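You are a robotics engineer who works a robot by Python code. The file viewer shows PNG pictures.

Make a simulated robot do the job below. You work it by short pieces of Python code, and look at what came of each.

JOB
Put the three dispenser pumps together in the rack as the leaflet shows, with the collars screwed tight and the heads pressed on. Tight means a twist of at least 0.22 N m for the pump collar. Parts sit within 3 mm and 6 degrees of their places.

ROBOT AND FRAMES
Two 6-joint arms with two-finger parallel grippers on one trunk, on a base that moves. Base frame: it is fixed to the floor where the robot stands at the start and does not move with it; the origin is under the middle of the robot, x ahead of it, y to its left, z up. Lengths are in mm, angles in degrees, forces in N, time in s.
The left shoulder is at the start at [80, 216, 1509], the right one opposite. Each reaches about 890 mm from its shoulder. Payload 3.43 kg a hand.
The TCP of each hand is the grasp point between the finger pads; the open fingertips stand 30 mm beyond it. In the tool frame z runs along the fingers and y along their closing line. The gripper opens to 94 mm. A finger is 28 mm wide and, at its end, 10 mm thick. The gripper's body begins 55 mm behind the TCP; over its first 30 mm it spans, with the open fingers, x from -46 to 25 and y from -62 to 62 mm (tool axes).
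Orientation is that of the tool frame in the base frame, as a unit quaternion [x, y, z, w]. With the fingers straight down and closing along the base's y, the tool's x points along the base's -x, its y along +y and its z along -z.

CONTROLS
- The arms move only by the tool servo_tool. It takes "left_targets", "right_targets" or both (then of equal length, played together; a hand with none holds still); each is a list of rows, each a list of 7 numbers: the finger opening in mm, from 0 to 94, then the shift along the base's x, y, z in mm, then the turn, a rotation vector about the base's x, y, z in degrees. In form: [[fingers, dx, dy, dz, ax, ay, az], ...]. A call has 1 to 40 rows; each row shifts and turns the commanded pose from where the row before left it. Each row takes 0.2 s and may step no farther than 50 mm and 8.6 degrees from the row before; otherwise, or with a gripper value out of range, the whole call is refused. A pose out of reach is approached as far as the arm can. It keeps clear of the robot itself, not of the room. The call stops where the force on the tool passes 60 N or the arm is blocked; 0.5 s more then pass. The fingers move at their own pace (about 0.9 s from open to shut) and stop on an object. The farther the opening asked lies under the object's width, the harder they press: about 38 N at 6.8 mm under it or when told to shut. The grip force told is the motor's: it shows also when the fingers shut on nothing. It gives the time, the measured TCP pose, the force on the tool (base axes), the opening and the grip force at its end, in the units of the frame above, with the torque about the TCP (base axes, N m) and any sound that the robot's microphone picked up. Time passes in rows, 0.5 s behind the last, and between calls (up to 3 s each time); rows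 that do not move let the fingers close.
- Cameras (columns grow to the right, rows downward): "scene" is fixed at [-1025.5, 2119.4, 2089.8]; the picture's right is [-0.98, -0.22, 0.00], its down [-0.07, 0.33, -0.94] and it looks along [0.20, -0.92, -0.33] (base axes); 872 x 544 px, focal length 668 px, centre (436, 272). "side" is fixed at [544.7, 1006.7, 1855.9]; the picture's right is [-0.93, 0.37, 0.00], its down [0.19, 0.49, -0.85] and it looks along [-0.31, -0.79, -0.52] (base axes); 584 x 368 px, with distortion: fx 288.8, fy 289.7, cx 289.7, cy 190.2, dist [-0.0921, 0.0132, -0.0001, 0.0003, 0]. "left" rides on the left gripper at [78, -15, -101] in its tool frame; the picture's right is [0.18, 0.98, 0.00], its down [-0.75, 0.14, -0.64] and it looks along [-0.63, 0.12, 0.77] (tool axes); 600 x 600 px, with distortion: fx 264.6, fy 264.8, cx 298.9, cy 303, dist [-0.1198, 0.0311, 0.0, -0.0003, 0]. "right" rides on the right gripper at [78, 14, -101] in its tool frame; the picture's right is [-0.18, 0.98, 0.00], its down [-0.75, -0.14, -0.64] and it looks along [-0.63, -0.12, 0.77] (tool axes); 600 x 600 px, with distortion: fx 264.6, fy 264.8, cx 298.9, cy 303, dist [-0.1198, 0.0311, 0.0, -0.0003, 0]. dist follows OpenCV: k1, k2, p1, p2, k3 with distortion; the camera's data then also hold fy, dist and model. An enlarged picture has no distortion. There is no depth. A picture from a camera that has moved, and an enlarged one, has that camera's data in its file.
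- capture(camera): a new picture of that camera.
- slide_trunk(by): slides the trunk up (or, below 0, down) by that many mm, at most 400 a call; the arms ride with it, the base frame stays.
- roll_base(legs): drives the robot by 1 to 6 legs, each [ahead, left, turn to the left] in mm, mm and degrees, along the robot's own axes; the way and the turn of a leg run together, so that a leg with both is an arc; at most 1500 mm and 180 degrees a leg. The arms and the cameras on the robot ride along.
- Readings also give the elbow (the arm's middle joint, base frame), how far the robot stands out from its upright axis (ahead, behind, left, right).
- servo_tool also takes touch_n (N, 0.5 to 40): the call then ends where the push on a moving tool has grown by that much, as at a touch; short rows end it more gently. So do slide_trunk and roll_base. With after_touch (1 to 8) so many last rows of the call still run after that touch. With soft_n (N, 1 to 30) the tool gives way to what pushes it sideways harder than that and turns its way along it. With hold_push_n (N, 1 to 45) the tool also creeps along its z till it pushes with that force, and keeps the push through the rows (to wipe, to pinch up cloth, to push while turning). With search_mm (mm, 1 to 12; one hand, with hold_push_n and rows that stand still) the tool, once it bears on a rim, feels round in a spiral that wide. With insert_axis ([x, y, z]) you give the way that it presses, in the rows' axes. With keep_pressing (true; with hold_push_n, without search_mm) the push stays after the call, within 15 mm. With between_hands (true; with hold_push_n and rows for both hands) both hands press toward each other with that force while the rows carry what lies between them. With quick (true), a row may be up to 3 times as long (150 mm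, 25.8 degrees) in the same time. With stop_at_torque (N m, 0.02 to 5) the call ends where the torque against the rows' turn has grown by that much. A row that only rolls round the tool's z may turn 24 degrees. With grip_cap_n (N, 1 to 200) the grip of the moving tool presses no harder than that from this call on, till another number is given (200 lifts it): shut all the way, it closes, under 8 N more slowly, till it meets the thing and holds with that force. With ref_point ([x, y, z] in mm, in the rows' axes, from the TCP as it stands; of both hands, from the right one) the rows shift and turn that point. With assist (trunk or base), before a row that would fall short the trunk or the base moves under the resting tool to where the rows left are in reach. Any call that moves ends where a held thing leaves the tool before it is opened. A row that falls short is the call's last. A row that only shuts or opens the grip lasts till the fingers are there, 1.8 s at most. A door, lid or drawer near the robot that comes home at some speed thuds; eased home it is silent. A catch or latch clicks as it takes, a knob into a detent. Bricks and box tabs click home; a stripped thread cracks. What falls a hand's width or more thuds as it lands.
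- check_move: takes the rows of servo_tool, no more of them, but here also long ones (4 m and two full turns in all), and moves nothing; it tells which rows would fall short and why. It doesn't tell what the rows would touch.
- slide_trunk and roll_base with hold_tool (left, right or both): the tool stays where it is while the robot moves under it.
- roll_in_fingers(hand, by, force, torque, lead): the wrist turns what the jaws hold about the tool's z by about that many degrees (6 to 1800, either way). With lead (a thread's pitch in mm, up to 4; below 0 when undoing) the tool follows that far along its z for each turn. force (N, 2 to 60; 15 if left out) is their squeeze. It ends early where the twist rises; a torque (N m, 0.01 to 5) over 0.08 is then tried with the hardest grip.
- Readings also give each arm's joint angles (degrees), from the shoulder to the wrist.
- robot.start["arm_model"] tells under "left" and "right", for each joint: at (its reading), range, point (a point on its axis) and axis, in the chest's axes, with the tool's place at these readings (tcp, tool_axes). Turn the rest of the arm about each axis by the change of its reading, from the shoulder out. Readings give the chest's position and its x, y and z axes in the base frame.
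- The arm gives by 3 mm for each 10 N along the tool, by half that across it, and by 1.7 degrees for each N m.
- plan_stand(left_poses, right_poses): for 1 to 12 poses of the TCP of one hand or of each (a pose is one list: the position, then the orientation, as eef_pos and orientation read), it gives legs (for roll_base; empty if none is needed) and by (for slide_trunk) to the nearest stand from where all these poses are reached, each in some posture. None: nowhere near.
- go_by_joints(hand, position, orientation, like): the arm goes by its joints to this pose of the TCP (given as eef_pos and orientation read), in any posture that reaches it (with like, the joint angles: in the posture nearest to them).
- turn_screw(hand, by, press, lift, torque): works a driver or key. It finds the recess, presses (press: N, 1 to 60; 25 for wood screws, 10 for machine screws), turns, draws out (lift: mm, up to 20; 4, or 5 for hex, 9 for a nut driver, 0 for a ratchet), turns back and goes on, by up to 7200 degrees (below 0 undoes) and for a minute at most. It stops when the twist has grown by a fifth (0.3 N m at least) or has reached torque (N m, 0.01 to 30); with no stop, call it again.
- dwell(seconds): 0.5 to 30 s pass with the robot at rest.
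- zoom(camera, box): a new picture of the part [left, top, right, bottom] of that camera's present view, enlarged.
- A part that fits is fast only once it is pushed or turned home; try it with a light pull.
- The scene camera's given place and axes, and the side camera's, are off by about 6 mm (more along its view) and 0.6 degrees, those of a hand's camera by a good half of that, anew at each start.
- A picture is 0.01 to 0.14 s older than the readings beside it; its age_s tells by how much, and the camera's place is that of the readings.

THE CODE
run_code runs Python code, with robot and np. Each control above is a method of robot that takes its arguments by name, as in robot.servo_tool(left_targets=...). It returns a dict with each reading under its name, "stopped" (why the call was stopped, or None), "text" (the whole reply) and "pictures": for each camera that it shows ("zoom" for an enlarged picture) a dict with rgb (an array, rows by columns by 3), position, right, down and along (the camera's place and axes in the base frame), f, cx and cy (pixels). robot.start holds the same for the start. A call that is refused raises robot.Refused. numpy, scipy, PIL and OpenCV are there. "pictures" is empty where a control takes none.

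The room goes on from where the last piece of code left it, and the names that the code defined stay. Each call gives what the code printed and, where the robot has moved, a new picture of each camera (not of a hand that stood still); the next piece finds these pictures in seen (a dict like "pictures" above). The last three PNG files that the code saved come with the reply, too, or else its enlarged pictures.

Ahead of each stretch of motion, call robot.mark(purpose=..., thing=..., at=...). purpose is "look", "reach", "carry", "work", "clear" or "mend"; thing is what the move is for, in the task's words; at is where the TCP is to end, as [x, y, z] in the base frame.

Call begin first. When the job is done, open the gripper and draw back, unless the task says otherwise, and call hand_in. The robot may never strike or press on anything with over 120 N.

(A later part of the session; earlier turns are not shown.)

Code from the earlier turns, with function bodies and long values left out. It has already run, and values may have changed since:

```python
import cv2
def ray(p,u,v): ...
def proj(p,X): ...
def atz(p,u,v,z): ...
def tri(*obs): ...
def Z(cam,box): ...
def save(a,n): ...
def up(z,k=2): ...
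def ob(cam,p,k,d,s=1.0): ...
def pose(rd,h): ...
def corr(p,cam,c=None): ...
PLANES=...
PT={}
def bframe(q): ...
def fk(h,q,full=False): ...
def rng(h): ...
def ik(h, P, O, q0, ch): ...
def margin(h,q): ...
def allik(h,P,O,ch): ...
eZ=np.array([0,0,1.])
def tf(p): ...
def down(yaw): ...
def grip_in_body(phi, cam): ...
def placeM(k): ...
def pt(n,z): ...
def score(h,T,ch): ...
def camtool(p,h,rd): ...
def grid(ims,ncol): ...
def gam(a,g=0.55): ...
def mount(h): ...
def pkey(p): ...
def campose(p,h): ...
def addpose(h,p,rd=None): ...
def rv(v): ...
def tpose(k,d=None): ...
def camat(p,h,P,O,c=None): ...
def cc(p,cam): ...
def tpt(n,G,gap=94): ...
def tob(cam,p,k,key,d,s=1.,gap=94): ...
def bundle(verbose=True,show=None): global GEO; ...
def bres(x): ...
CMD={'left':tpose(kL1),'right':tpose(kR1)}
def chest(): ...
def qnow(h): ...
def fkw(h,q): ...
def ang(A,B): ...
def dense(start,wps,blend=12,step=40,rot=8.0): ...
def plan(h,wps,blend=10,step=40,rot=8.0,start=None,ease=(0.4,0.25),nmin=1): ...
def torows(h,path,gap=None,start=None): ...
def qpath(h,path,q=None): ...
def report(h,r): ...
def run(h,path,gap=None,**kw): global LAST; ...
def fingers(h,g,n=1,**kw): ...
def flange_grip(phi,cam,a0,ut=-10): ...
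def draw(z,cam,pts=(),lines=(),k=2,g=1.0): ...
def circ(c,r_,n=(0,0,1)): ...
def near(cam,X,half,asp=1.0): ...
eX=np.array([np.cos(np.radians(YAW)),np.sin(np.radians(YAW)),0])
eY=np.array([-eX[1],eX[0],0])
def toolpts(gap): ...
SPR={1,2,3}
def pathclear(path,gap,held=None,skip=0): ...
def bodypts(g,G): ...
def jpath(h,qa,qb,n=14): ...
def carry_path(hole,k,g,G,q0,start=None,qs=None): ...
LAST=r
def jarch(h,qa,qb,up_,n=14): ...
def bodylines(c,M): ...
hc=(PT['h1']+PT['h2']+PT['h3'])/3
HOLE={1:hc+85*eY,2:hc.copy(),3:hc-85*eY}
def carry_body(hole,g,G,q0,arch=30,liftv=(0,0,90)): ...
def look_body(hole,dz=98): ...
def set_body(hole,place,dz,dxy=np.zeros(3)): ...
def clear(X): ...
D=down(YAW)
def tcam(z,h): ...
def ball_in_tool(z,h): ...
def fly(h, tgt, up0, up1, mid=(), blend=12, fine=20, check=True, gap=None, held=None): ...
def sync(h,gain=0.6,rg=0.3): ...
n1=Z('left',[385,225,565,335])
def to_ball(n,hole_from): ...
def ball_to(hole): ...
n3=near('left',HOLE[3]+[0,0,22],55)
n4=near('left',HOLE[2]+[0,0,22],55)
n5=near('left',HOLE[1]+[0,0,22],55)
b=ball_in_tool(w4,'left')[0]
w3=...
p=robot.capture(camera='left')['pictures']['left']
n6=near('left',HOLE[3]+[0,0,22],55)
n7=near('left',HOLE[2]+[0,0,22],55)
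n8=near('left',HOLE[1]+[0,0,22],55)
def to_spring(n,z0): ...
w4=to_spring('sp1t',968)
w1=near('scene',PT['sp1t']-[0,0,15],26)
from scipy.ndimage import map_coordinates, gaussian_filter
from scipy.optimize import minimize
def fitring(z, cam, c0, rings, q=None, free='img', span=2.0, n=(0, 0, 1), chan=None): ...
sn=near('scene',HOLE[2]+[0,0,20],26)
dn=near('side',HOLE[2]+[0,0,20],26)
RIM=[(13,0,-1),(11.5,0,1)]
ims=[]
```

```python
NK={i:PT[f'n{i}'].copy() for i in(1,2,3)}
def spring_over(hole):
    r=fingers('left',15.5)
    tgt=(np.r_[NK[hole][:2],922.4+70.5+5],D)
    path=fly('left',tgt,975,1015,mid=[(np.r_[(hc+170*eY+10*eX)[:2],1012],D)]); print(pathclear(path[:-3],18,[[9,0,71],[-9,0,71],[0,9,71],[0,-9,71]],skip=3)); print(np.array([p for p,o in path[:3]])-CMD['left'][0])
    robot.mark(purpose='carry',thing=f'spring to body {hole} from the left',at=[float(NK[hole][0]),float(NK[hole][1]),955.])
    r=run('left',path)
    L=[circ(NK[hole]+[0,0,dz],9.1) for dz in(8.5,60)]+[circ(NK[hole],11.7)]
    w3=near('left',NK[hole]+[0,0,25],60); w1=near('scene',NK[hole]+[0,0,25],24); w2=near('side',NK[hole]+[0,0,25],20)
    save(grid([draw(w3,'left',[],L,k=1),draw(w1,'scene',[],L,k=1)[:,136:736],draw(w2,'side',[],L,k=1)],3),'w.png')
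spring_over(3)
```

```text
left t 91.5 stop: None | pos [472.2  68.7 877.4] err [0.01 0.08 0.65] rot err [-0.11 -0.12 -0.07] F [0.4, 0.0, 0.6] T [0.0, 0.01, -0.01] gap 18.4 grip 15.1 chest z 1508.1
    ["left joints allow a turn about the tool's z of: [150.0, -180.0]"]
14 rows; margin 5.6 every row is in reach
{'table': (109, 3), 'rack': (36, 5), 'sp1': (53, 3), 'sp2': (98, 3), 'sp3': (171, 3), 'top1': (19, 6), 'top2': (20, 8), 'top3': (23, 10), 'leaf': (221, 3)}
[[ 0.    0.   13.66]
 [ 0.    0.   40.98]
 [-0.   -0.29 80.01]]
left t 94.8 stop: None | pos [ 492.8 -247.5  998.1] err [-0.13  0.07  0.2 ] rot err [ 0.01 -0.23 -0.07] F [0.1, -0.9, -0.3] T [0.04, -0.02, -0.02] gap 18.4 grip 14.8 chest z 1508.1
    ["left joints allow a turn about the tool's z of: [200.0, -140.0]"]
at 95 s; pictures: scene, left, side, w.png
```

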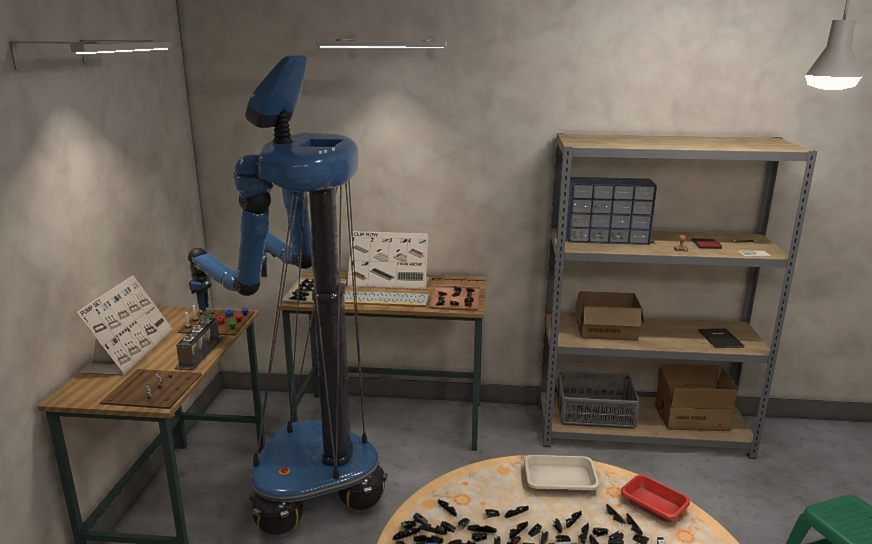

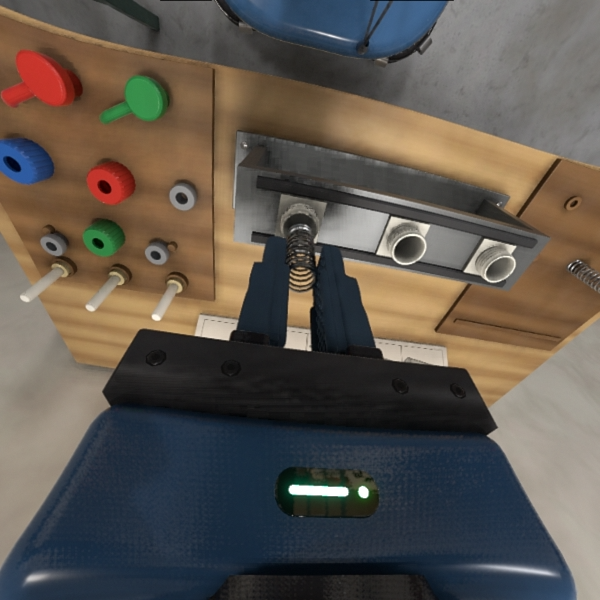

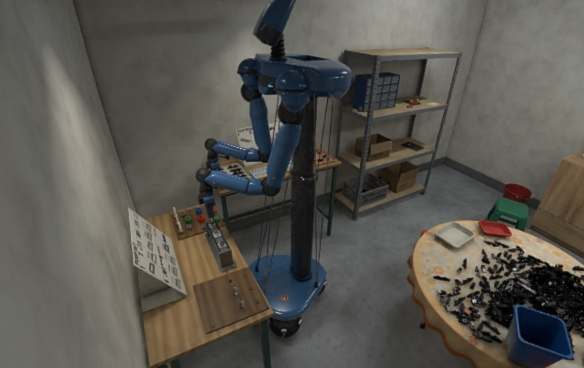

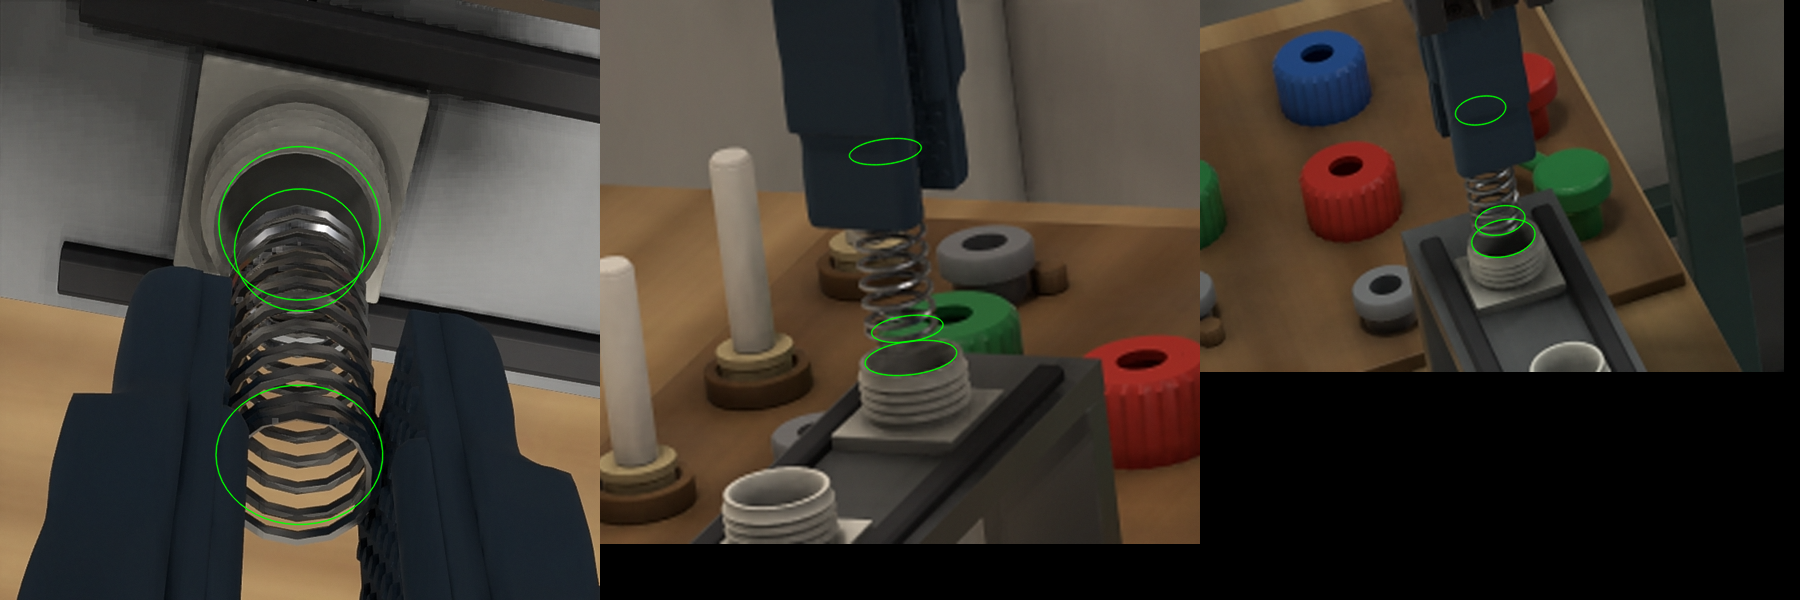

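```python
w3=near('left',NK[3]+[0,0,25],55); w1=near('scene',NK[3]+[0,0,15],16)
def here(z,h): return camat(z,h,*CMD[h])
q=here(w3,'left')
c,uv,s_=fitring(w3,'left',NK[3],[(11.7,0,1)],q=q); print('neck',c-NK[3],s_)
def draw2(z,q,L,k=2,g=0.7):
    im=np.ascontiguousarray(gam(up(z,k) if k!=1 else z['rgb'],g))
    for l in L: cv2.polylines(im,[np.round((proj(q,l)*k-0.5)*16).astype(np.int32)],False,(0,255,0),1,cv2.LINE_AA,4)
    return im
o=np.r_[CMD['left'][0][:2],0]
save(draw2(w3,q,[circ(c,11.7),circ(o+1.8*eX+[0,0,982.4],9.1),circ(o+1.8*eX+[0,0,931],9.1)]),'w.png')
save(draw2(w1,cc(w1,'scene'),[circ(NK[3],13.1),circ(o+1.8*eX+[0,0,931],9.1),circ(o+1.8*eX+[0,0,960],9.1)],g=0.8),'w1.png')
```

```text
neck [-0.15 -0.42  0.  ] 0.5397410459999995
at 95 s; pictures: w.png, w1.png
```

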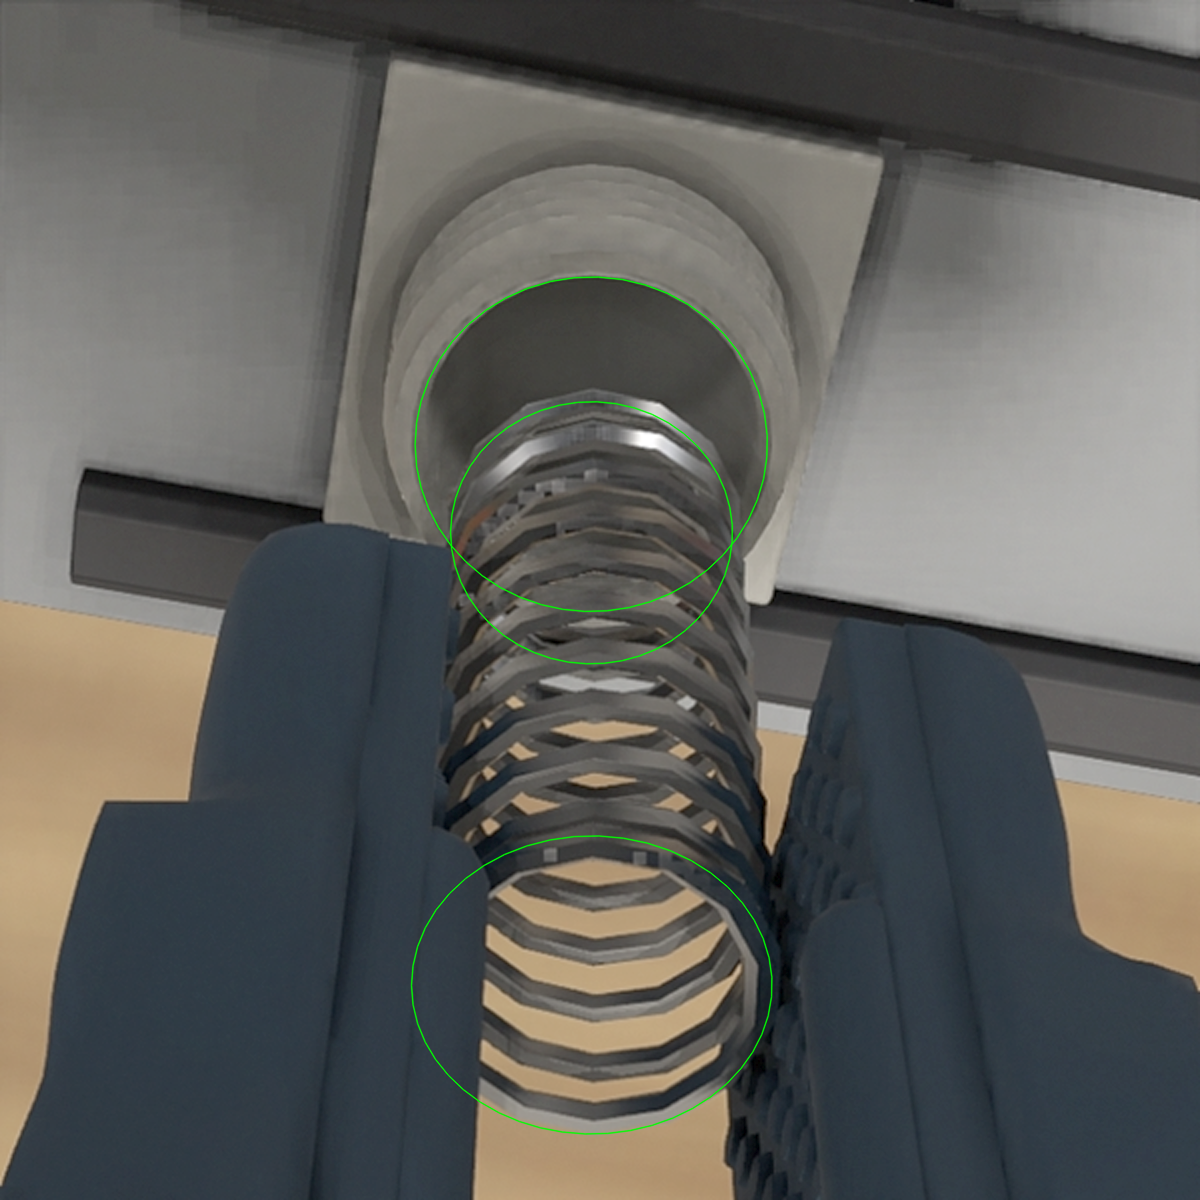

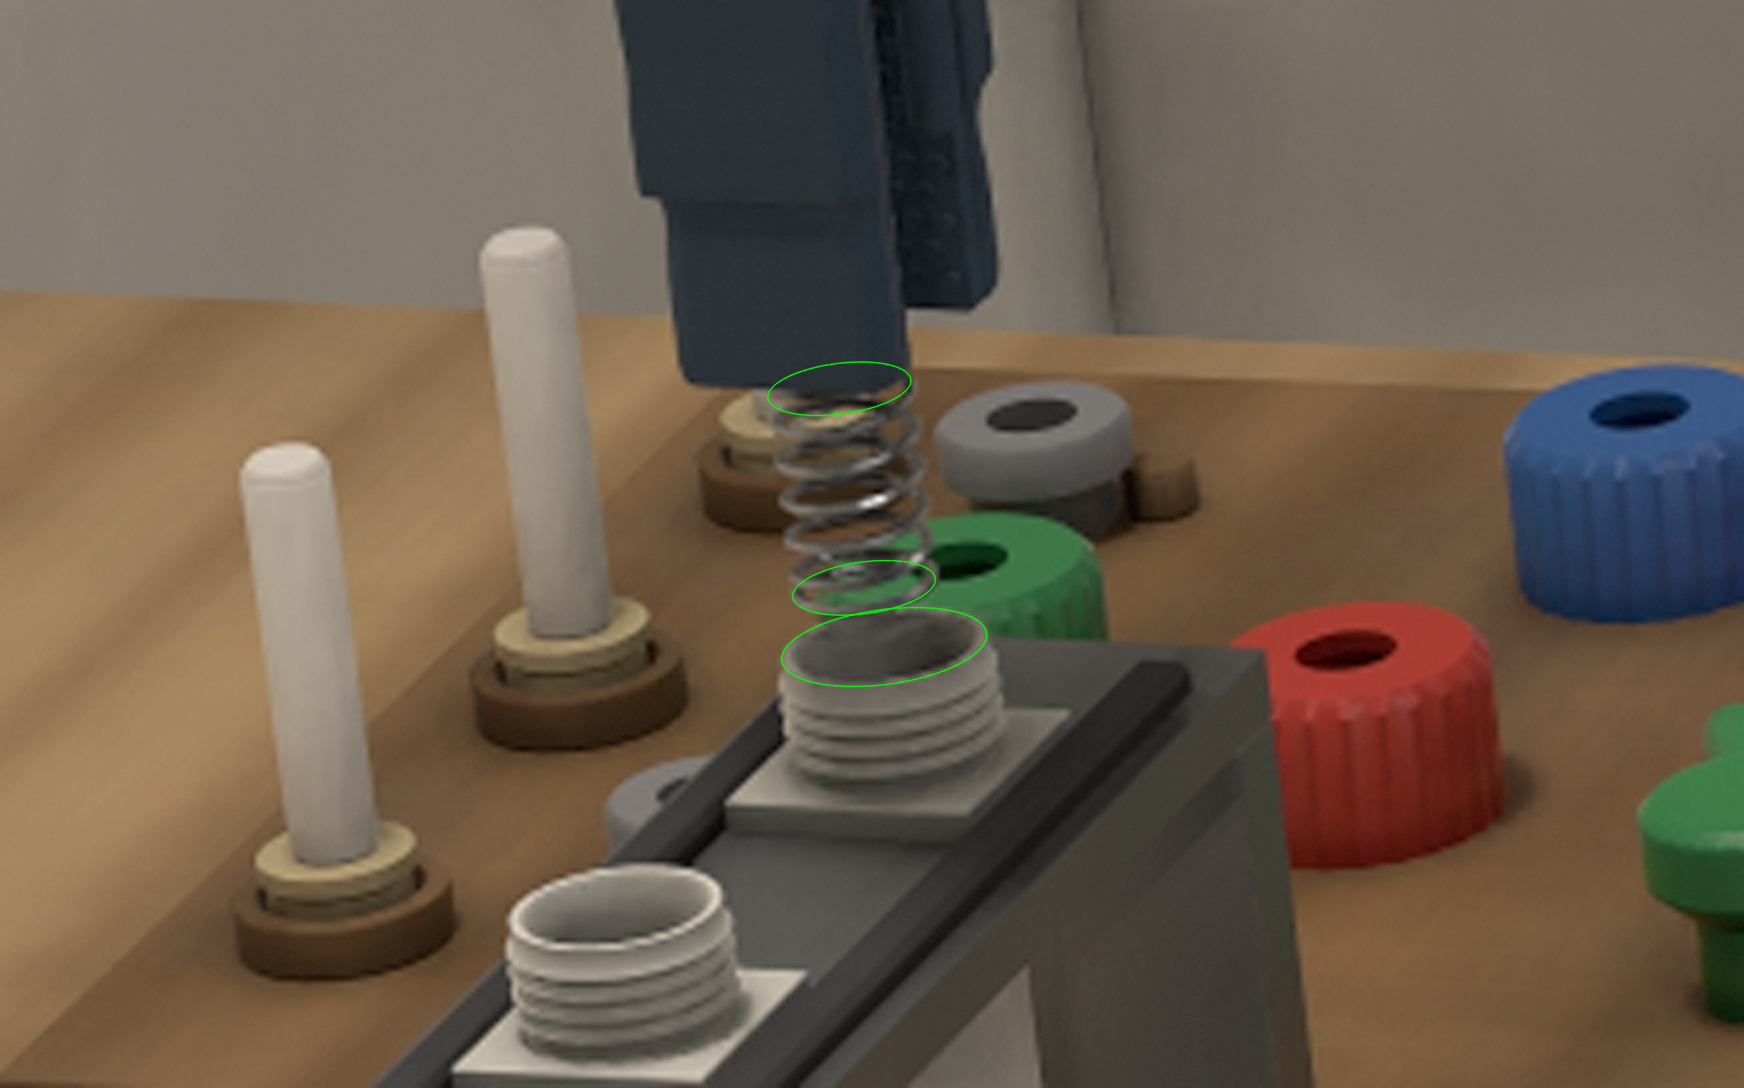

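```python
def spring_in(hole,d):
    P=CMD['left'][0]+d
    r=run('left',plan('left',[(P-3*eZ,D),(np.r_[P[:2],955.5],D)],blend=1,step=6),touch_n=5)
    if not r['stopped']:
        robot.mark(purpose='clear',thing='spring',at=list(map(float,CMD['left'][0])))
        r=fingers('left',30)
    w3=near('left',NK[hole],55); w2=near('side',NK[hole],20)
    return r,w3,w2
r,w3,w2=spring_in(3,-1.7*eX-0.5*eY)
save(grid([gam(w3['rgb']),w2['rgb']],2),'w.png')
```

```text
left t 97.2 stop: None | pos [ 492.4 -249.1  955.3] err [ 1.1  -0.83 -0.2 ] rot err [-0.11 -0.12 -0.07] F [-0.6, -0.2, -0.6] T [0.03, 0.01, 0.0] gap 18.4 grip 14.6 chest z 1508.1
    ["left joints allow a turn about the tool's z of: [200.0, -140.0]"]
left t 98.0 stop: None | pos [ 492.4 -249.1  955.4] err [ 1.1  -0.83 -0.1 ] rot err [-0.11 -0.12 -0.07] F [1.0, 0.0, -0.7] T [0.0, 0.02, -0.02] gap 29.6 grip 0.1 chest z 1508.1
    ["left joints allow a turn about the tool's z of: [200.0, -140.0]"]
at 98 s; pictures: scene, left, side, w.png
```

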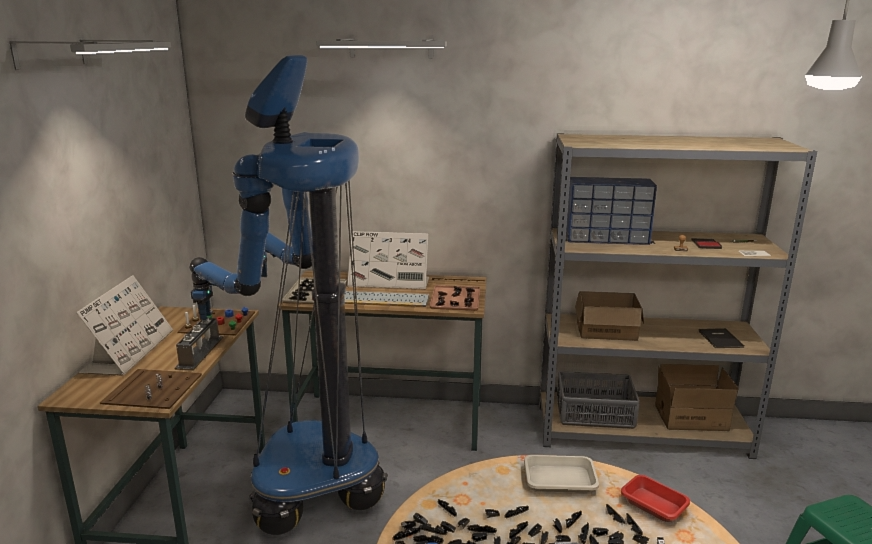

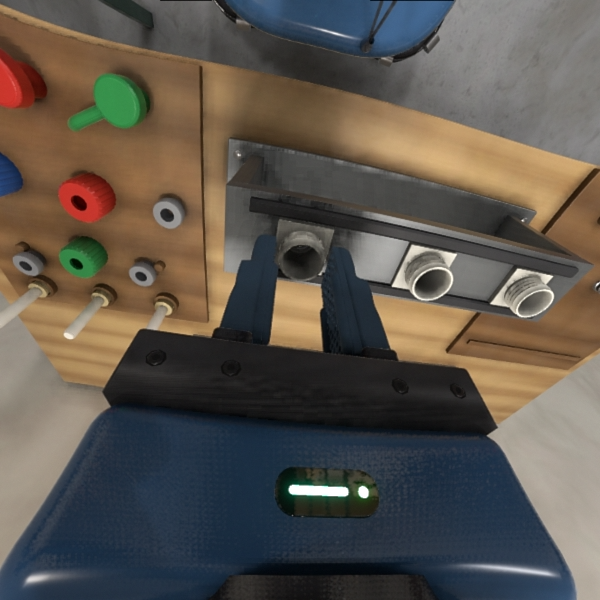

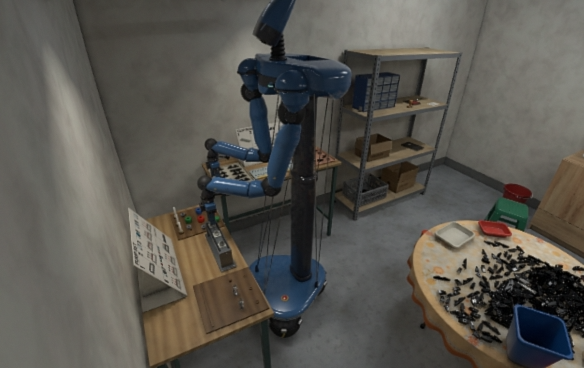

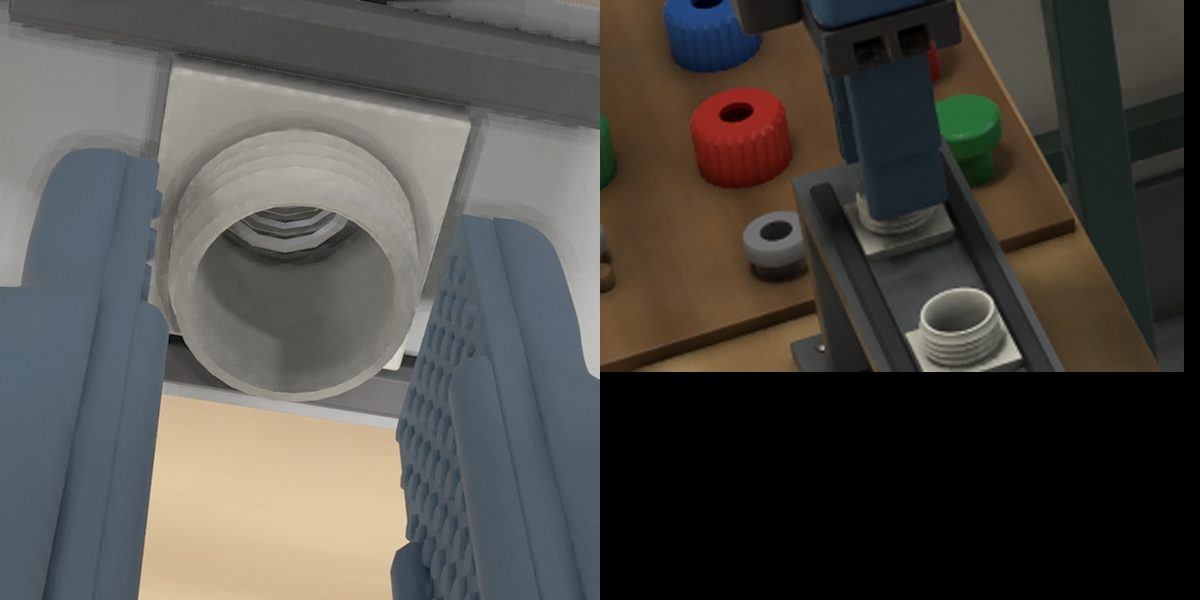

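```python
def spring_top(z,hole,uv):
    o,d=ray(cc(z,'left'),*uv); 
    t=np.linspace(100,260,1601); P=o+np.outer(t,d); rr=np.linalg.norm(P[:,:2]-NK[hole][:2],axis=1); i=np.where(rr<9.1)[0][-1]; return P[i]
print('spring top',spring_top(w3,3,(284,252)))
sync('left',0.3,0); SPR.discard(1)
w4=to_spring('sp2t',968)
save(draw(w4,'left',[],[circ(PT['sp2t'],9.1)],k=1),'w0.png')
spring_over(2)
```

```text
spring top [ 501.92 -246.43  895.11]
   sync [ 0.84 -0.91 -0.62] [-0.05 -0.19 -0.05]
15 rows; margin 13.6 every row is in reach
{'table': (86, 11), 'rack': (33, 6), 'sp2': (31, 11), 'sp3': (55, 11), 'top1': (15, 4), 'top2': (15, 2), 'top3': (15, 1), 'leaf': (218, 9)}
left t 101.4 stop: None | pos [464.5 148.1 877.5] err [-0.41 -0.3   0.5 ] rot err [-0.11 -0.12 -0.07] F [0.1, -0.5, 0.4] T [0.02, -0.01, -0.01] gap 29.6 grip 0.1 chest z 1508.1
    ["left joints allow a turn about the tool's z of: [140.0, -190.0]"]
   sync [-0.76 -0.28  0.82] [-0.06 -0.12 -0.04]
left t 102.3 stop: None | pos [464.8 148.2 877.9] err [ 0.12 -0.12  0.65] rot err [-0.11 -0.12 -0.07] F [0.2, 0.1, -0.5] T [0.02, -0.03, 0.01] gap 18.4 grip 14.7 chest z 1508.1
    ["left joints allow a turn about the tool's z of: [140.0, -190.0]"]
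14 rows; margin 5.5 every row is in reach
{'table': (103, 3), 'rack': (36, 7), 'sp2': (47, 3), 'sp3': (96, 3), 'top1': (19, 8), 'top2': (22, 10), 'top3': (96, 10), 'leaf': (230, 5)}
[[ 0.    0.   13.28]
 [ 0.    0.   39.84]
 [ 0.01 -0.24 77.79]]
left t 105.6 stop: None | pos [ 483.7 -163.7  997.3] err [ 0.9  -0.19 -0.6 ] rot err [-0.11 -0.12 -0.07] F [0.0, 0.0, 0.0] T [0.02, -0.02, -0.01] gap 18.4 grip 14.9 chest z 1508.1
    ["left joints allow a turn about the tool's z of: [190.0, -150.0]"]
at 106 s; pictures: scene, left, side, w0.png, w.png
```

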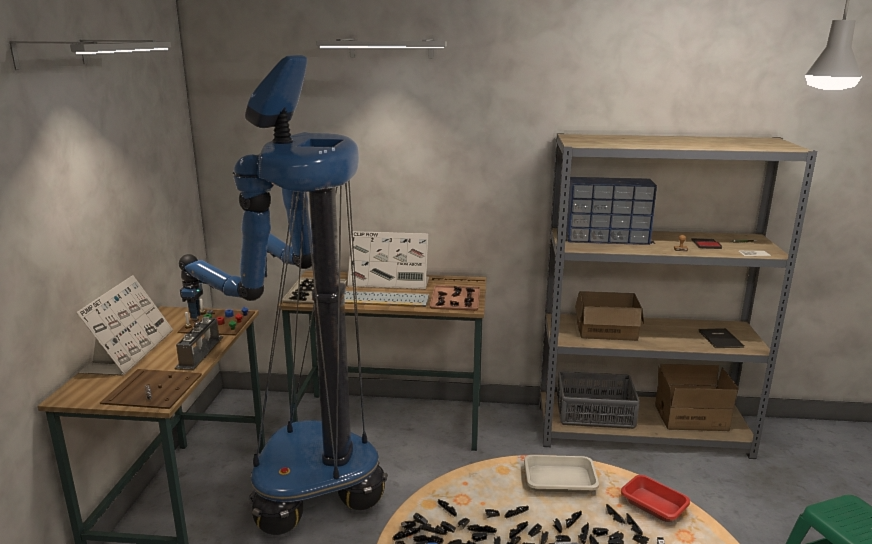

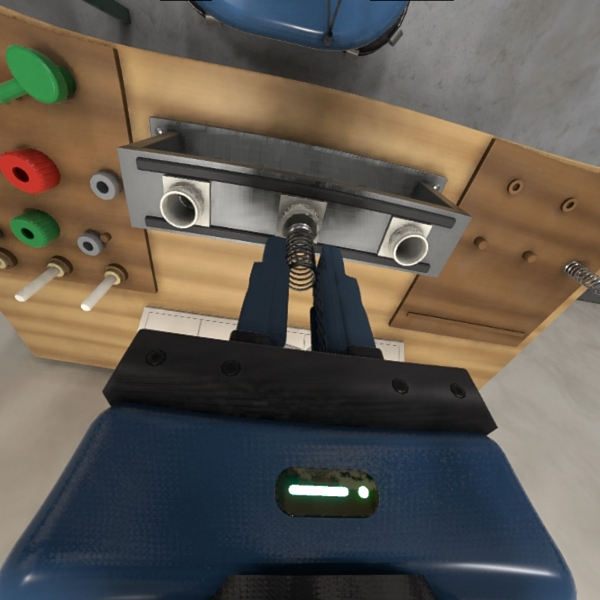

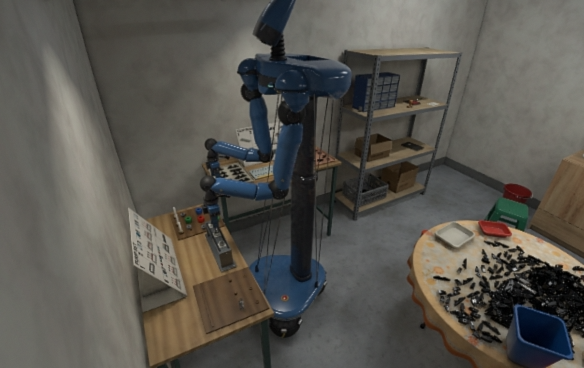

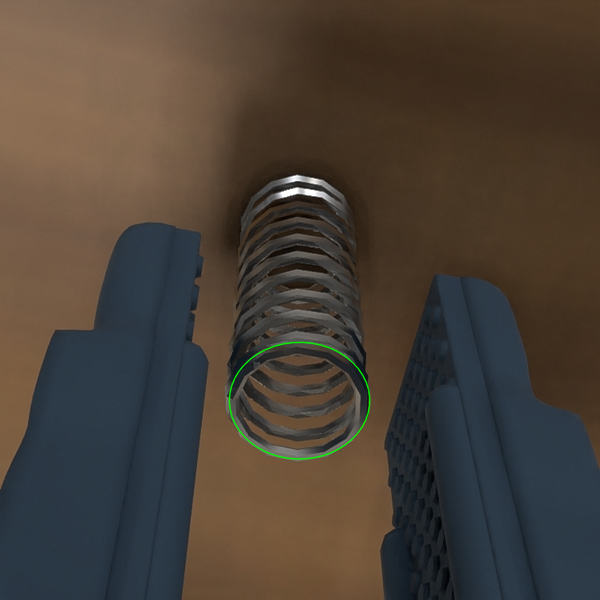

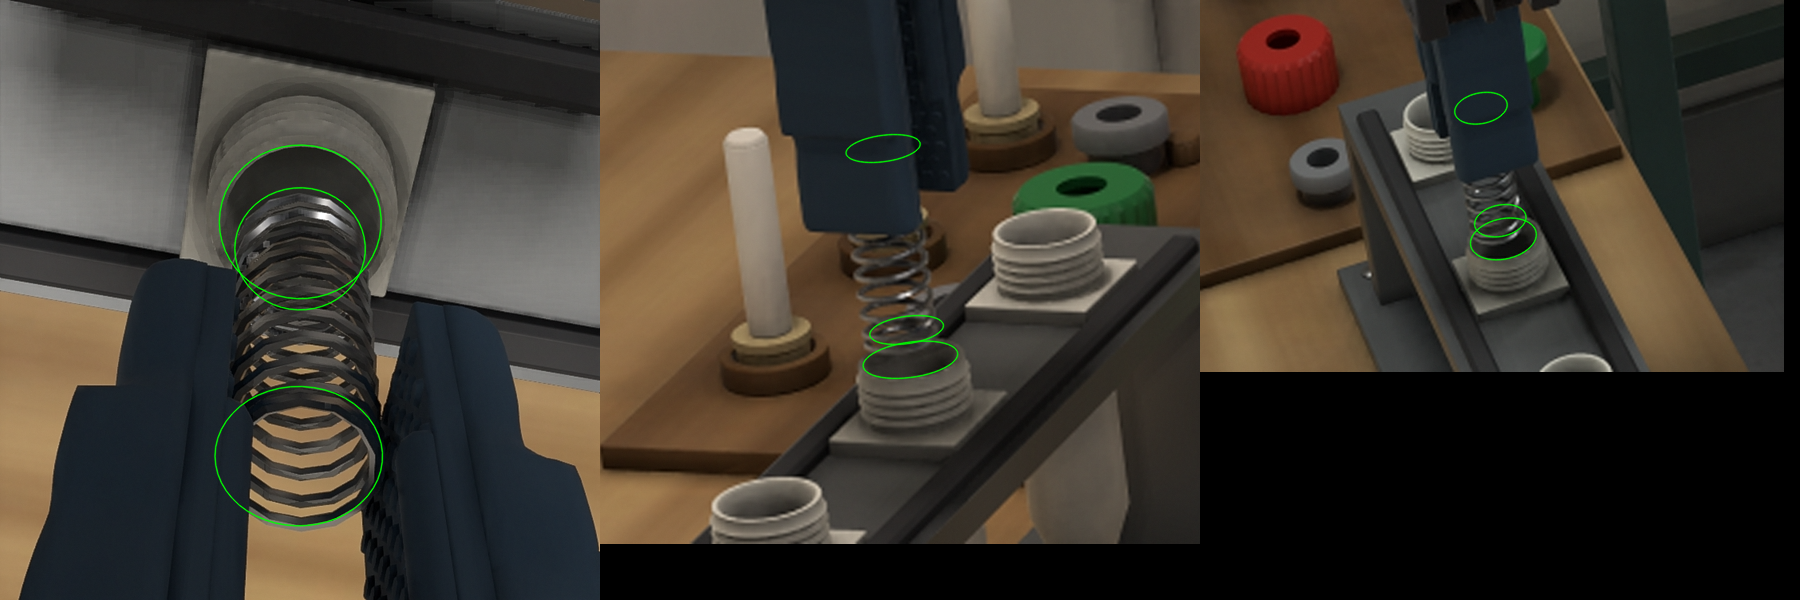

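```python
r,w3,w2=spring_in(2,-1.6*eX-0.4*eY)
save(gam(w3['rgb']),'w0.png')
if not r['stopped']:
    SPR.discard(2)
    w4=to_spring('sp3t',968)
    spring_over(1)
```

```text
left t 108.0 stop: None | pos [ 482.4 -163.   953.4] err [ 1.14  1.1  -2.1 ] rot err [-0.11 -0.01 -0.07] F [-0.3, 0.1, -0.5] T [0.03, 0.01, -0.02] gap 18.4 grip 14.1 chest z 1508.1
    ["left joints allow a turn about the tool's z of: [190.0, -150.0]"]
left t 108.8 stop: None | pos [ 481.4 -164.   955.5] err [0.14 0.1  0.  ] rot err [-0.11 -0.01 -0.07] F [-0.2, -0.5, -0.1] T [-0.01, 0.02, -0.03] gap 29.5 grip 0.1 chest z 1508.1
    ["left joints allow a turn about the tool's z of: [190.0, -150.0]"]
15 rows; margin 13.5 every row is in reach
{'table': (85, 11), 'rack': (33, 4), 'sp3': (30, 11), 'top1': (15, 2), 'top2': (15, 1), 'top3': (77, 1), 'leaf': (222, 7)}
left t 112.2 stop: None | pos [459.8 228.  876.9] err [ 2.    0.52 -0.1 ] rot err [-0.11 -0.01 -0.07] F [0.5, -0.6, -0.5] T [0.0, 0.03, 0.01] gap 29.5 grip 0.1 chest z 1508.1
    ["left joints allow a turn about the tool's z of: [130.0, -200.0]"]
   sync [ 2.26  0.87 -0.07] [-0.13 -0.05 -0.11]
left t 113.1 stop: None | pos [460.3 227.8 878.4] err [1.82 0.06 1.42] rot err [-0.11 -0.01 -0.07] F [0.6, -0.5, 0.9] T [0.03, 0.03, 0.0] gap 18.5 grip 15.0 chest z 1508.1
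    ["left joints allow a turn about the tool's z of: [130.0, -200.0]"]
14 rows; margin 5.3 every row is in reach
{'table': (100, 3), 'rack': (37, 9), 'sp3': (45, 3), 'top1': (22, 10), 'top2': (96, 10), 'top3': (180, 10), 'leaf': (232, 7)}
[[ 0.    0.   13.03]
 [ 0.    0.   39.08]
 [ 0.01 -0.16 76.31]]
left t 116.3 stop: None | pos [473.4 -79.2 995.3] err [ 0.85 -0.87 -2.6 ] rot err [-0.11 -0.01 -0.07] F [0.7, 0.5, -0.1] T [-0.02, -0.04, 0.01] gap 18.5 grip 14.9 chest z 1508.1
    ["left joints allow a turn about the tool's z of: [180.0, -160.0]"]
at 116 s; pictures: scene, left, side, w0.png, w.png
```

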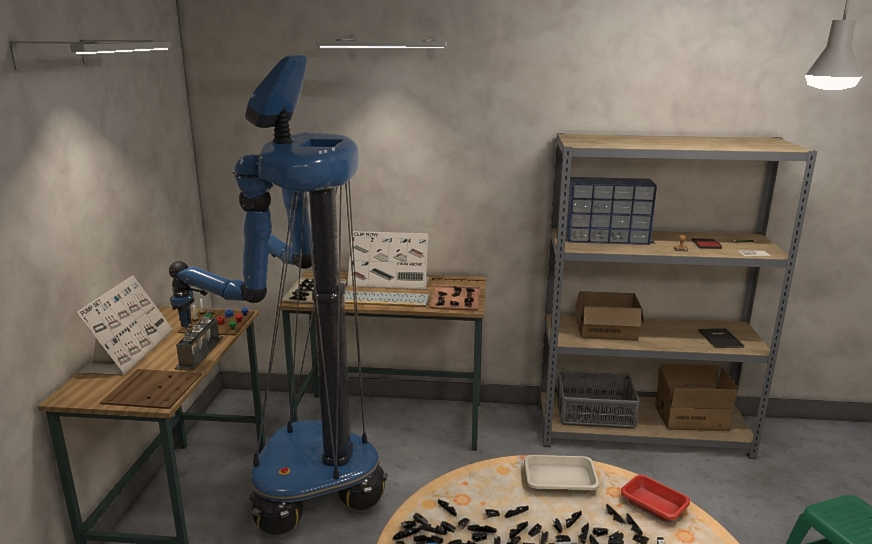

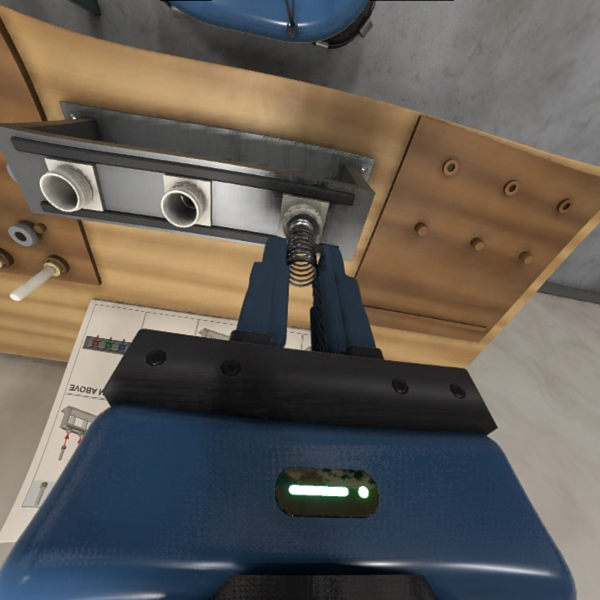

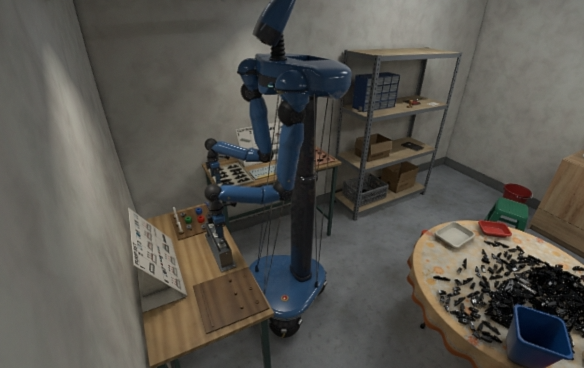

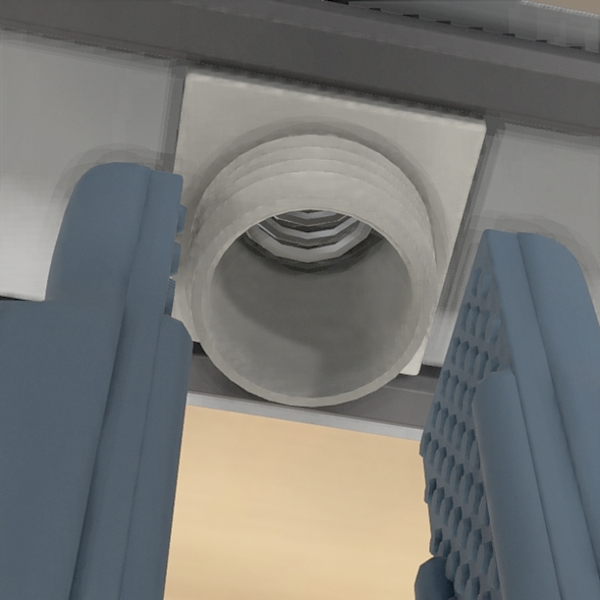

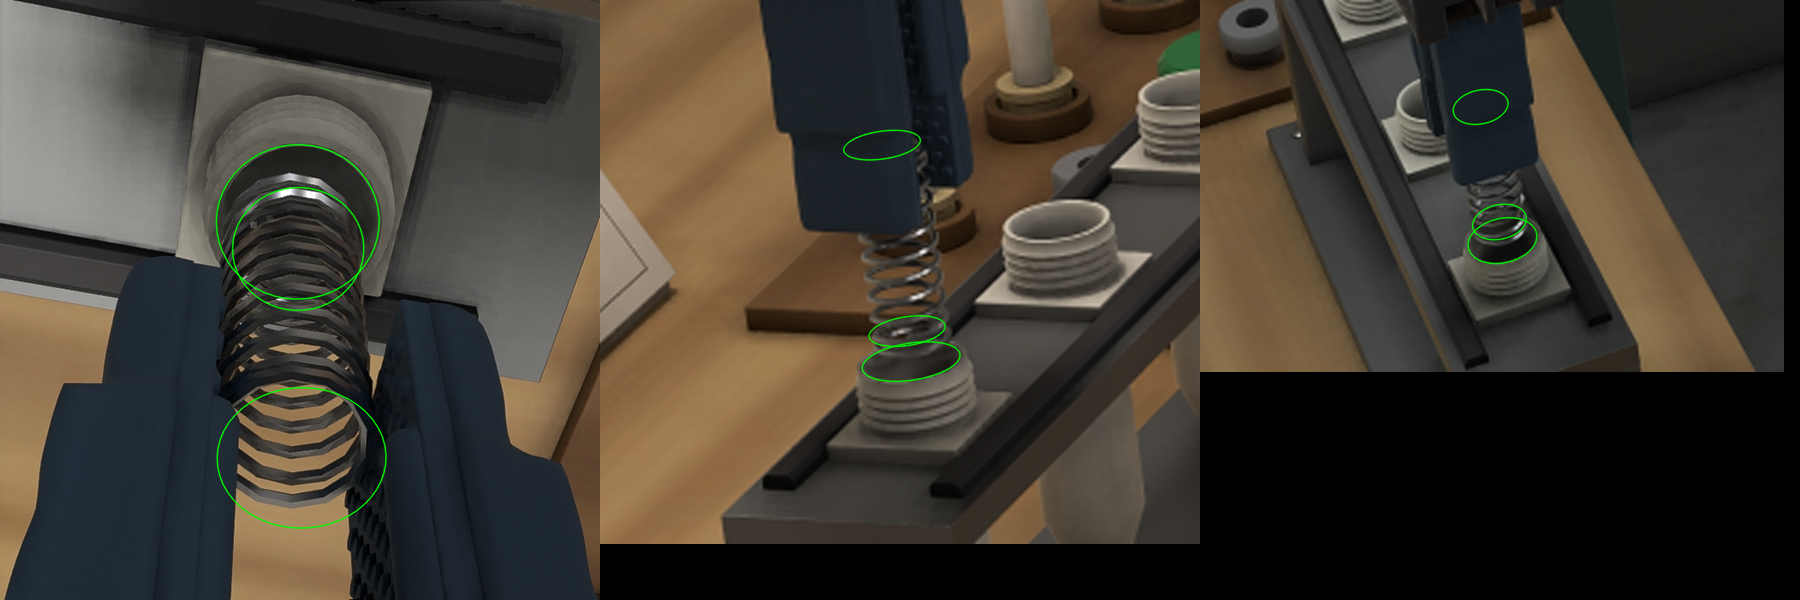

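```python
CMD['left']=(CMD['left'][0]+[0,0,-1.2],D)
r,w3,w2=spring_in(1,0.4*eX+0.6*eY)
save(gam(w3['rgb']),'w0.png')
print(r['text'])
pr_=robot.capture(camera='right')['pictures']['right']; print(campose(pr_,'right')[0],CMD['right'][0])
bundle(verbose=False)
for n in('p1t','p2t','p3t','bu1','bu2','bu3','cB','cR','cG','hB','hR','hG'): print(n,PT[n],tf(PT[n]))
s1=near('scene',(PT['p2t']+PT['bu2'])/2-[0,0,10],24); save(up(s1),'w1.png')
```

```text
left t 118.8 stop: None | pos [474.4 -77.9 955.8] err [ 1.53 -0.22  0.3 ] rot err [-0.11 -0.01 -0.07] F [-0.1, -0.5, -0.3] T [0.0, 0.01, 0.01] gap 18.5 grip 14.7 chest z 1508.1
    ["left joints allow a turn about the tool's z of: [180.0, -160.0]"]
left t 119.5 stop: None | pos [474.5 -77.9 955.6] err [ 1.63 -0.22  0.1 ] rot err [-0.11 -0.01 -0.07] F [-0.3, -0.2, 0.8] T [-0.01, 0.0, -0.04] gap 29.6 grip 0.0 chest z 1508.1
    ["left joints allow a turn about the tool's z of: [180.0, -160.0]"]
time_s: 119.5
left_eef_pos: [474.5, -77.9, 955.6]
left_orientation: [-0.06, 0.998, -0.001, 0.0]
left_ft_force: [-0.3, -0.2, 0.8]
left_mean force: [0.24, 0.0, -0.01]
left_torque: [-0.01, 0.0, -0.04]
left_finger_gap: 29.6
left_grip_force: 0.0
left_joint angles: [-7.8, -0.2, 0.0, 99.5, 0.1, -99.1, 7.6]
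left_elbow: [152.7, -74.2, 1145.0]
right_eef_pos: [407.5, -606.9, 999.5]
right_orientation: [-0.062, 0.998, -0.001, -0.001]
right_ft_force: [0.1, 0.3, 0.5]
right_mean force: [0.27, 0.1, -0.12]
right_torque: [0.02, 0.02, 0.0]
right_finger_gap: 93.9
right_grip_force: 0.1
right_joint angles: [31.4, -14.9, 0.0, 121.6, 0.0, -106.7, -31.4]
right_elbow: [120.1, -475.9, 1150.2]
left joints allow a turn about the tool's z of: [180.0, -160.0]
trunk travel left (down, up): [-840.0, 0.0]
robot x, y, heading: [67.6, -301.6, 7.4]
stands out: [478.0, 396.0, 368.0, 412.0]
chest position: [64.9, -298.3, 1508.1]
chest axes: [[0.9923, 0.1237, -0.0001], [-0.1237, 0.9923, 0.0], [0.0001, 0.0, 1.0]]
[ 407.38 -608.63  999.57] [ 406.34 -608.58  999.32]
p1t [ 661.77 -368.84  882.44] [ 153.32 -225.2   882.44]
p2t [ 671.92 -447.37  882.47] [ 153.89 -304.38  882.47]
p3t [ 681.68 -526.02  882.47] [ 154.07 -383.64  882.47]
bu1 [ 537.19 -363.85  825.73] [  30.26 -205.18  825.73]
bu2 [ 616.25 -391.96  825.72] [ 105.34 -242.65  825.72]
bu3 [ 642.13 -525.39  825.71] [ 114.89 -378.22  825.71]
cB [ 544.96 -530.39  833.78] [  17.82 -371.43  833.78]
cR [ 542.98 -441.04  833.77] [  26.67 -282.49  833.77]
cG [ 614.17 -457.57  833.74] [  95.34 -307.52  833.74]
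hB [ 474.8  -554.63  838.83] [ -54.76 -387.01  838.83]
hR [ 464.58 -475.72  838.79] [ -55.35 -307.43  838.79]
hG [ 454.48 -396.76  838.76] [ -55.83 -227.83  838.76]
at 120 s; pictures: scene, left, side, w0.png, w1.png
```

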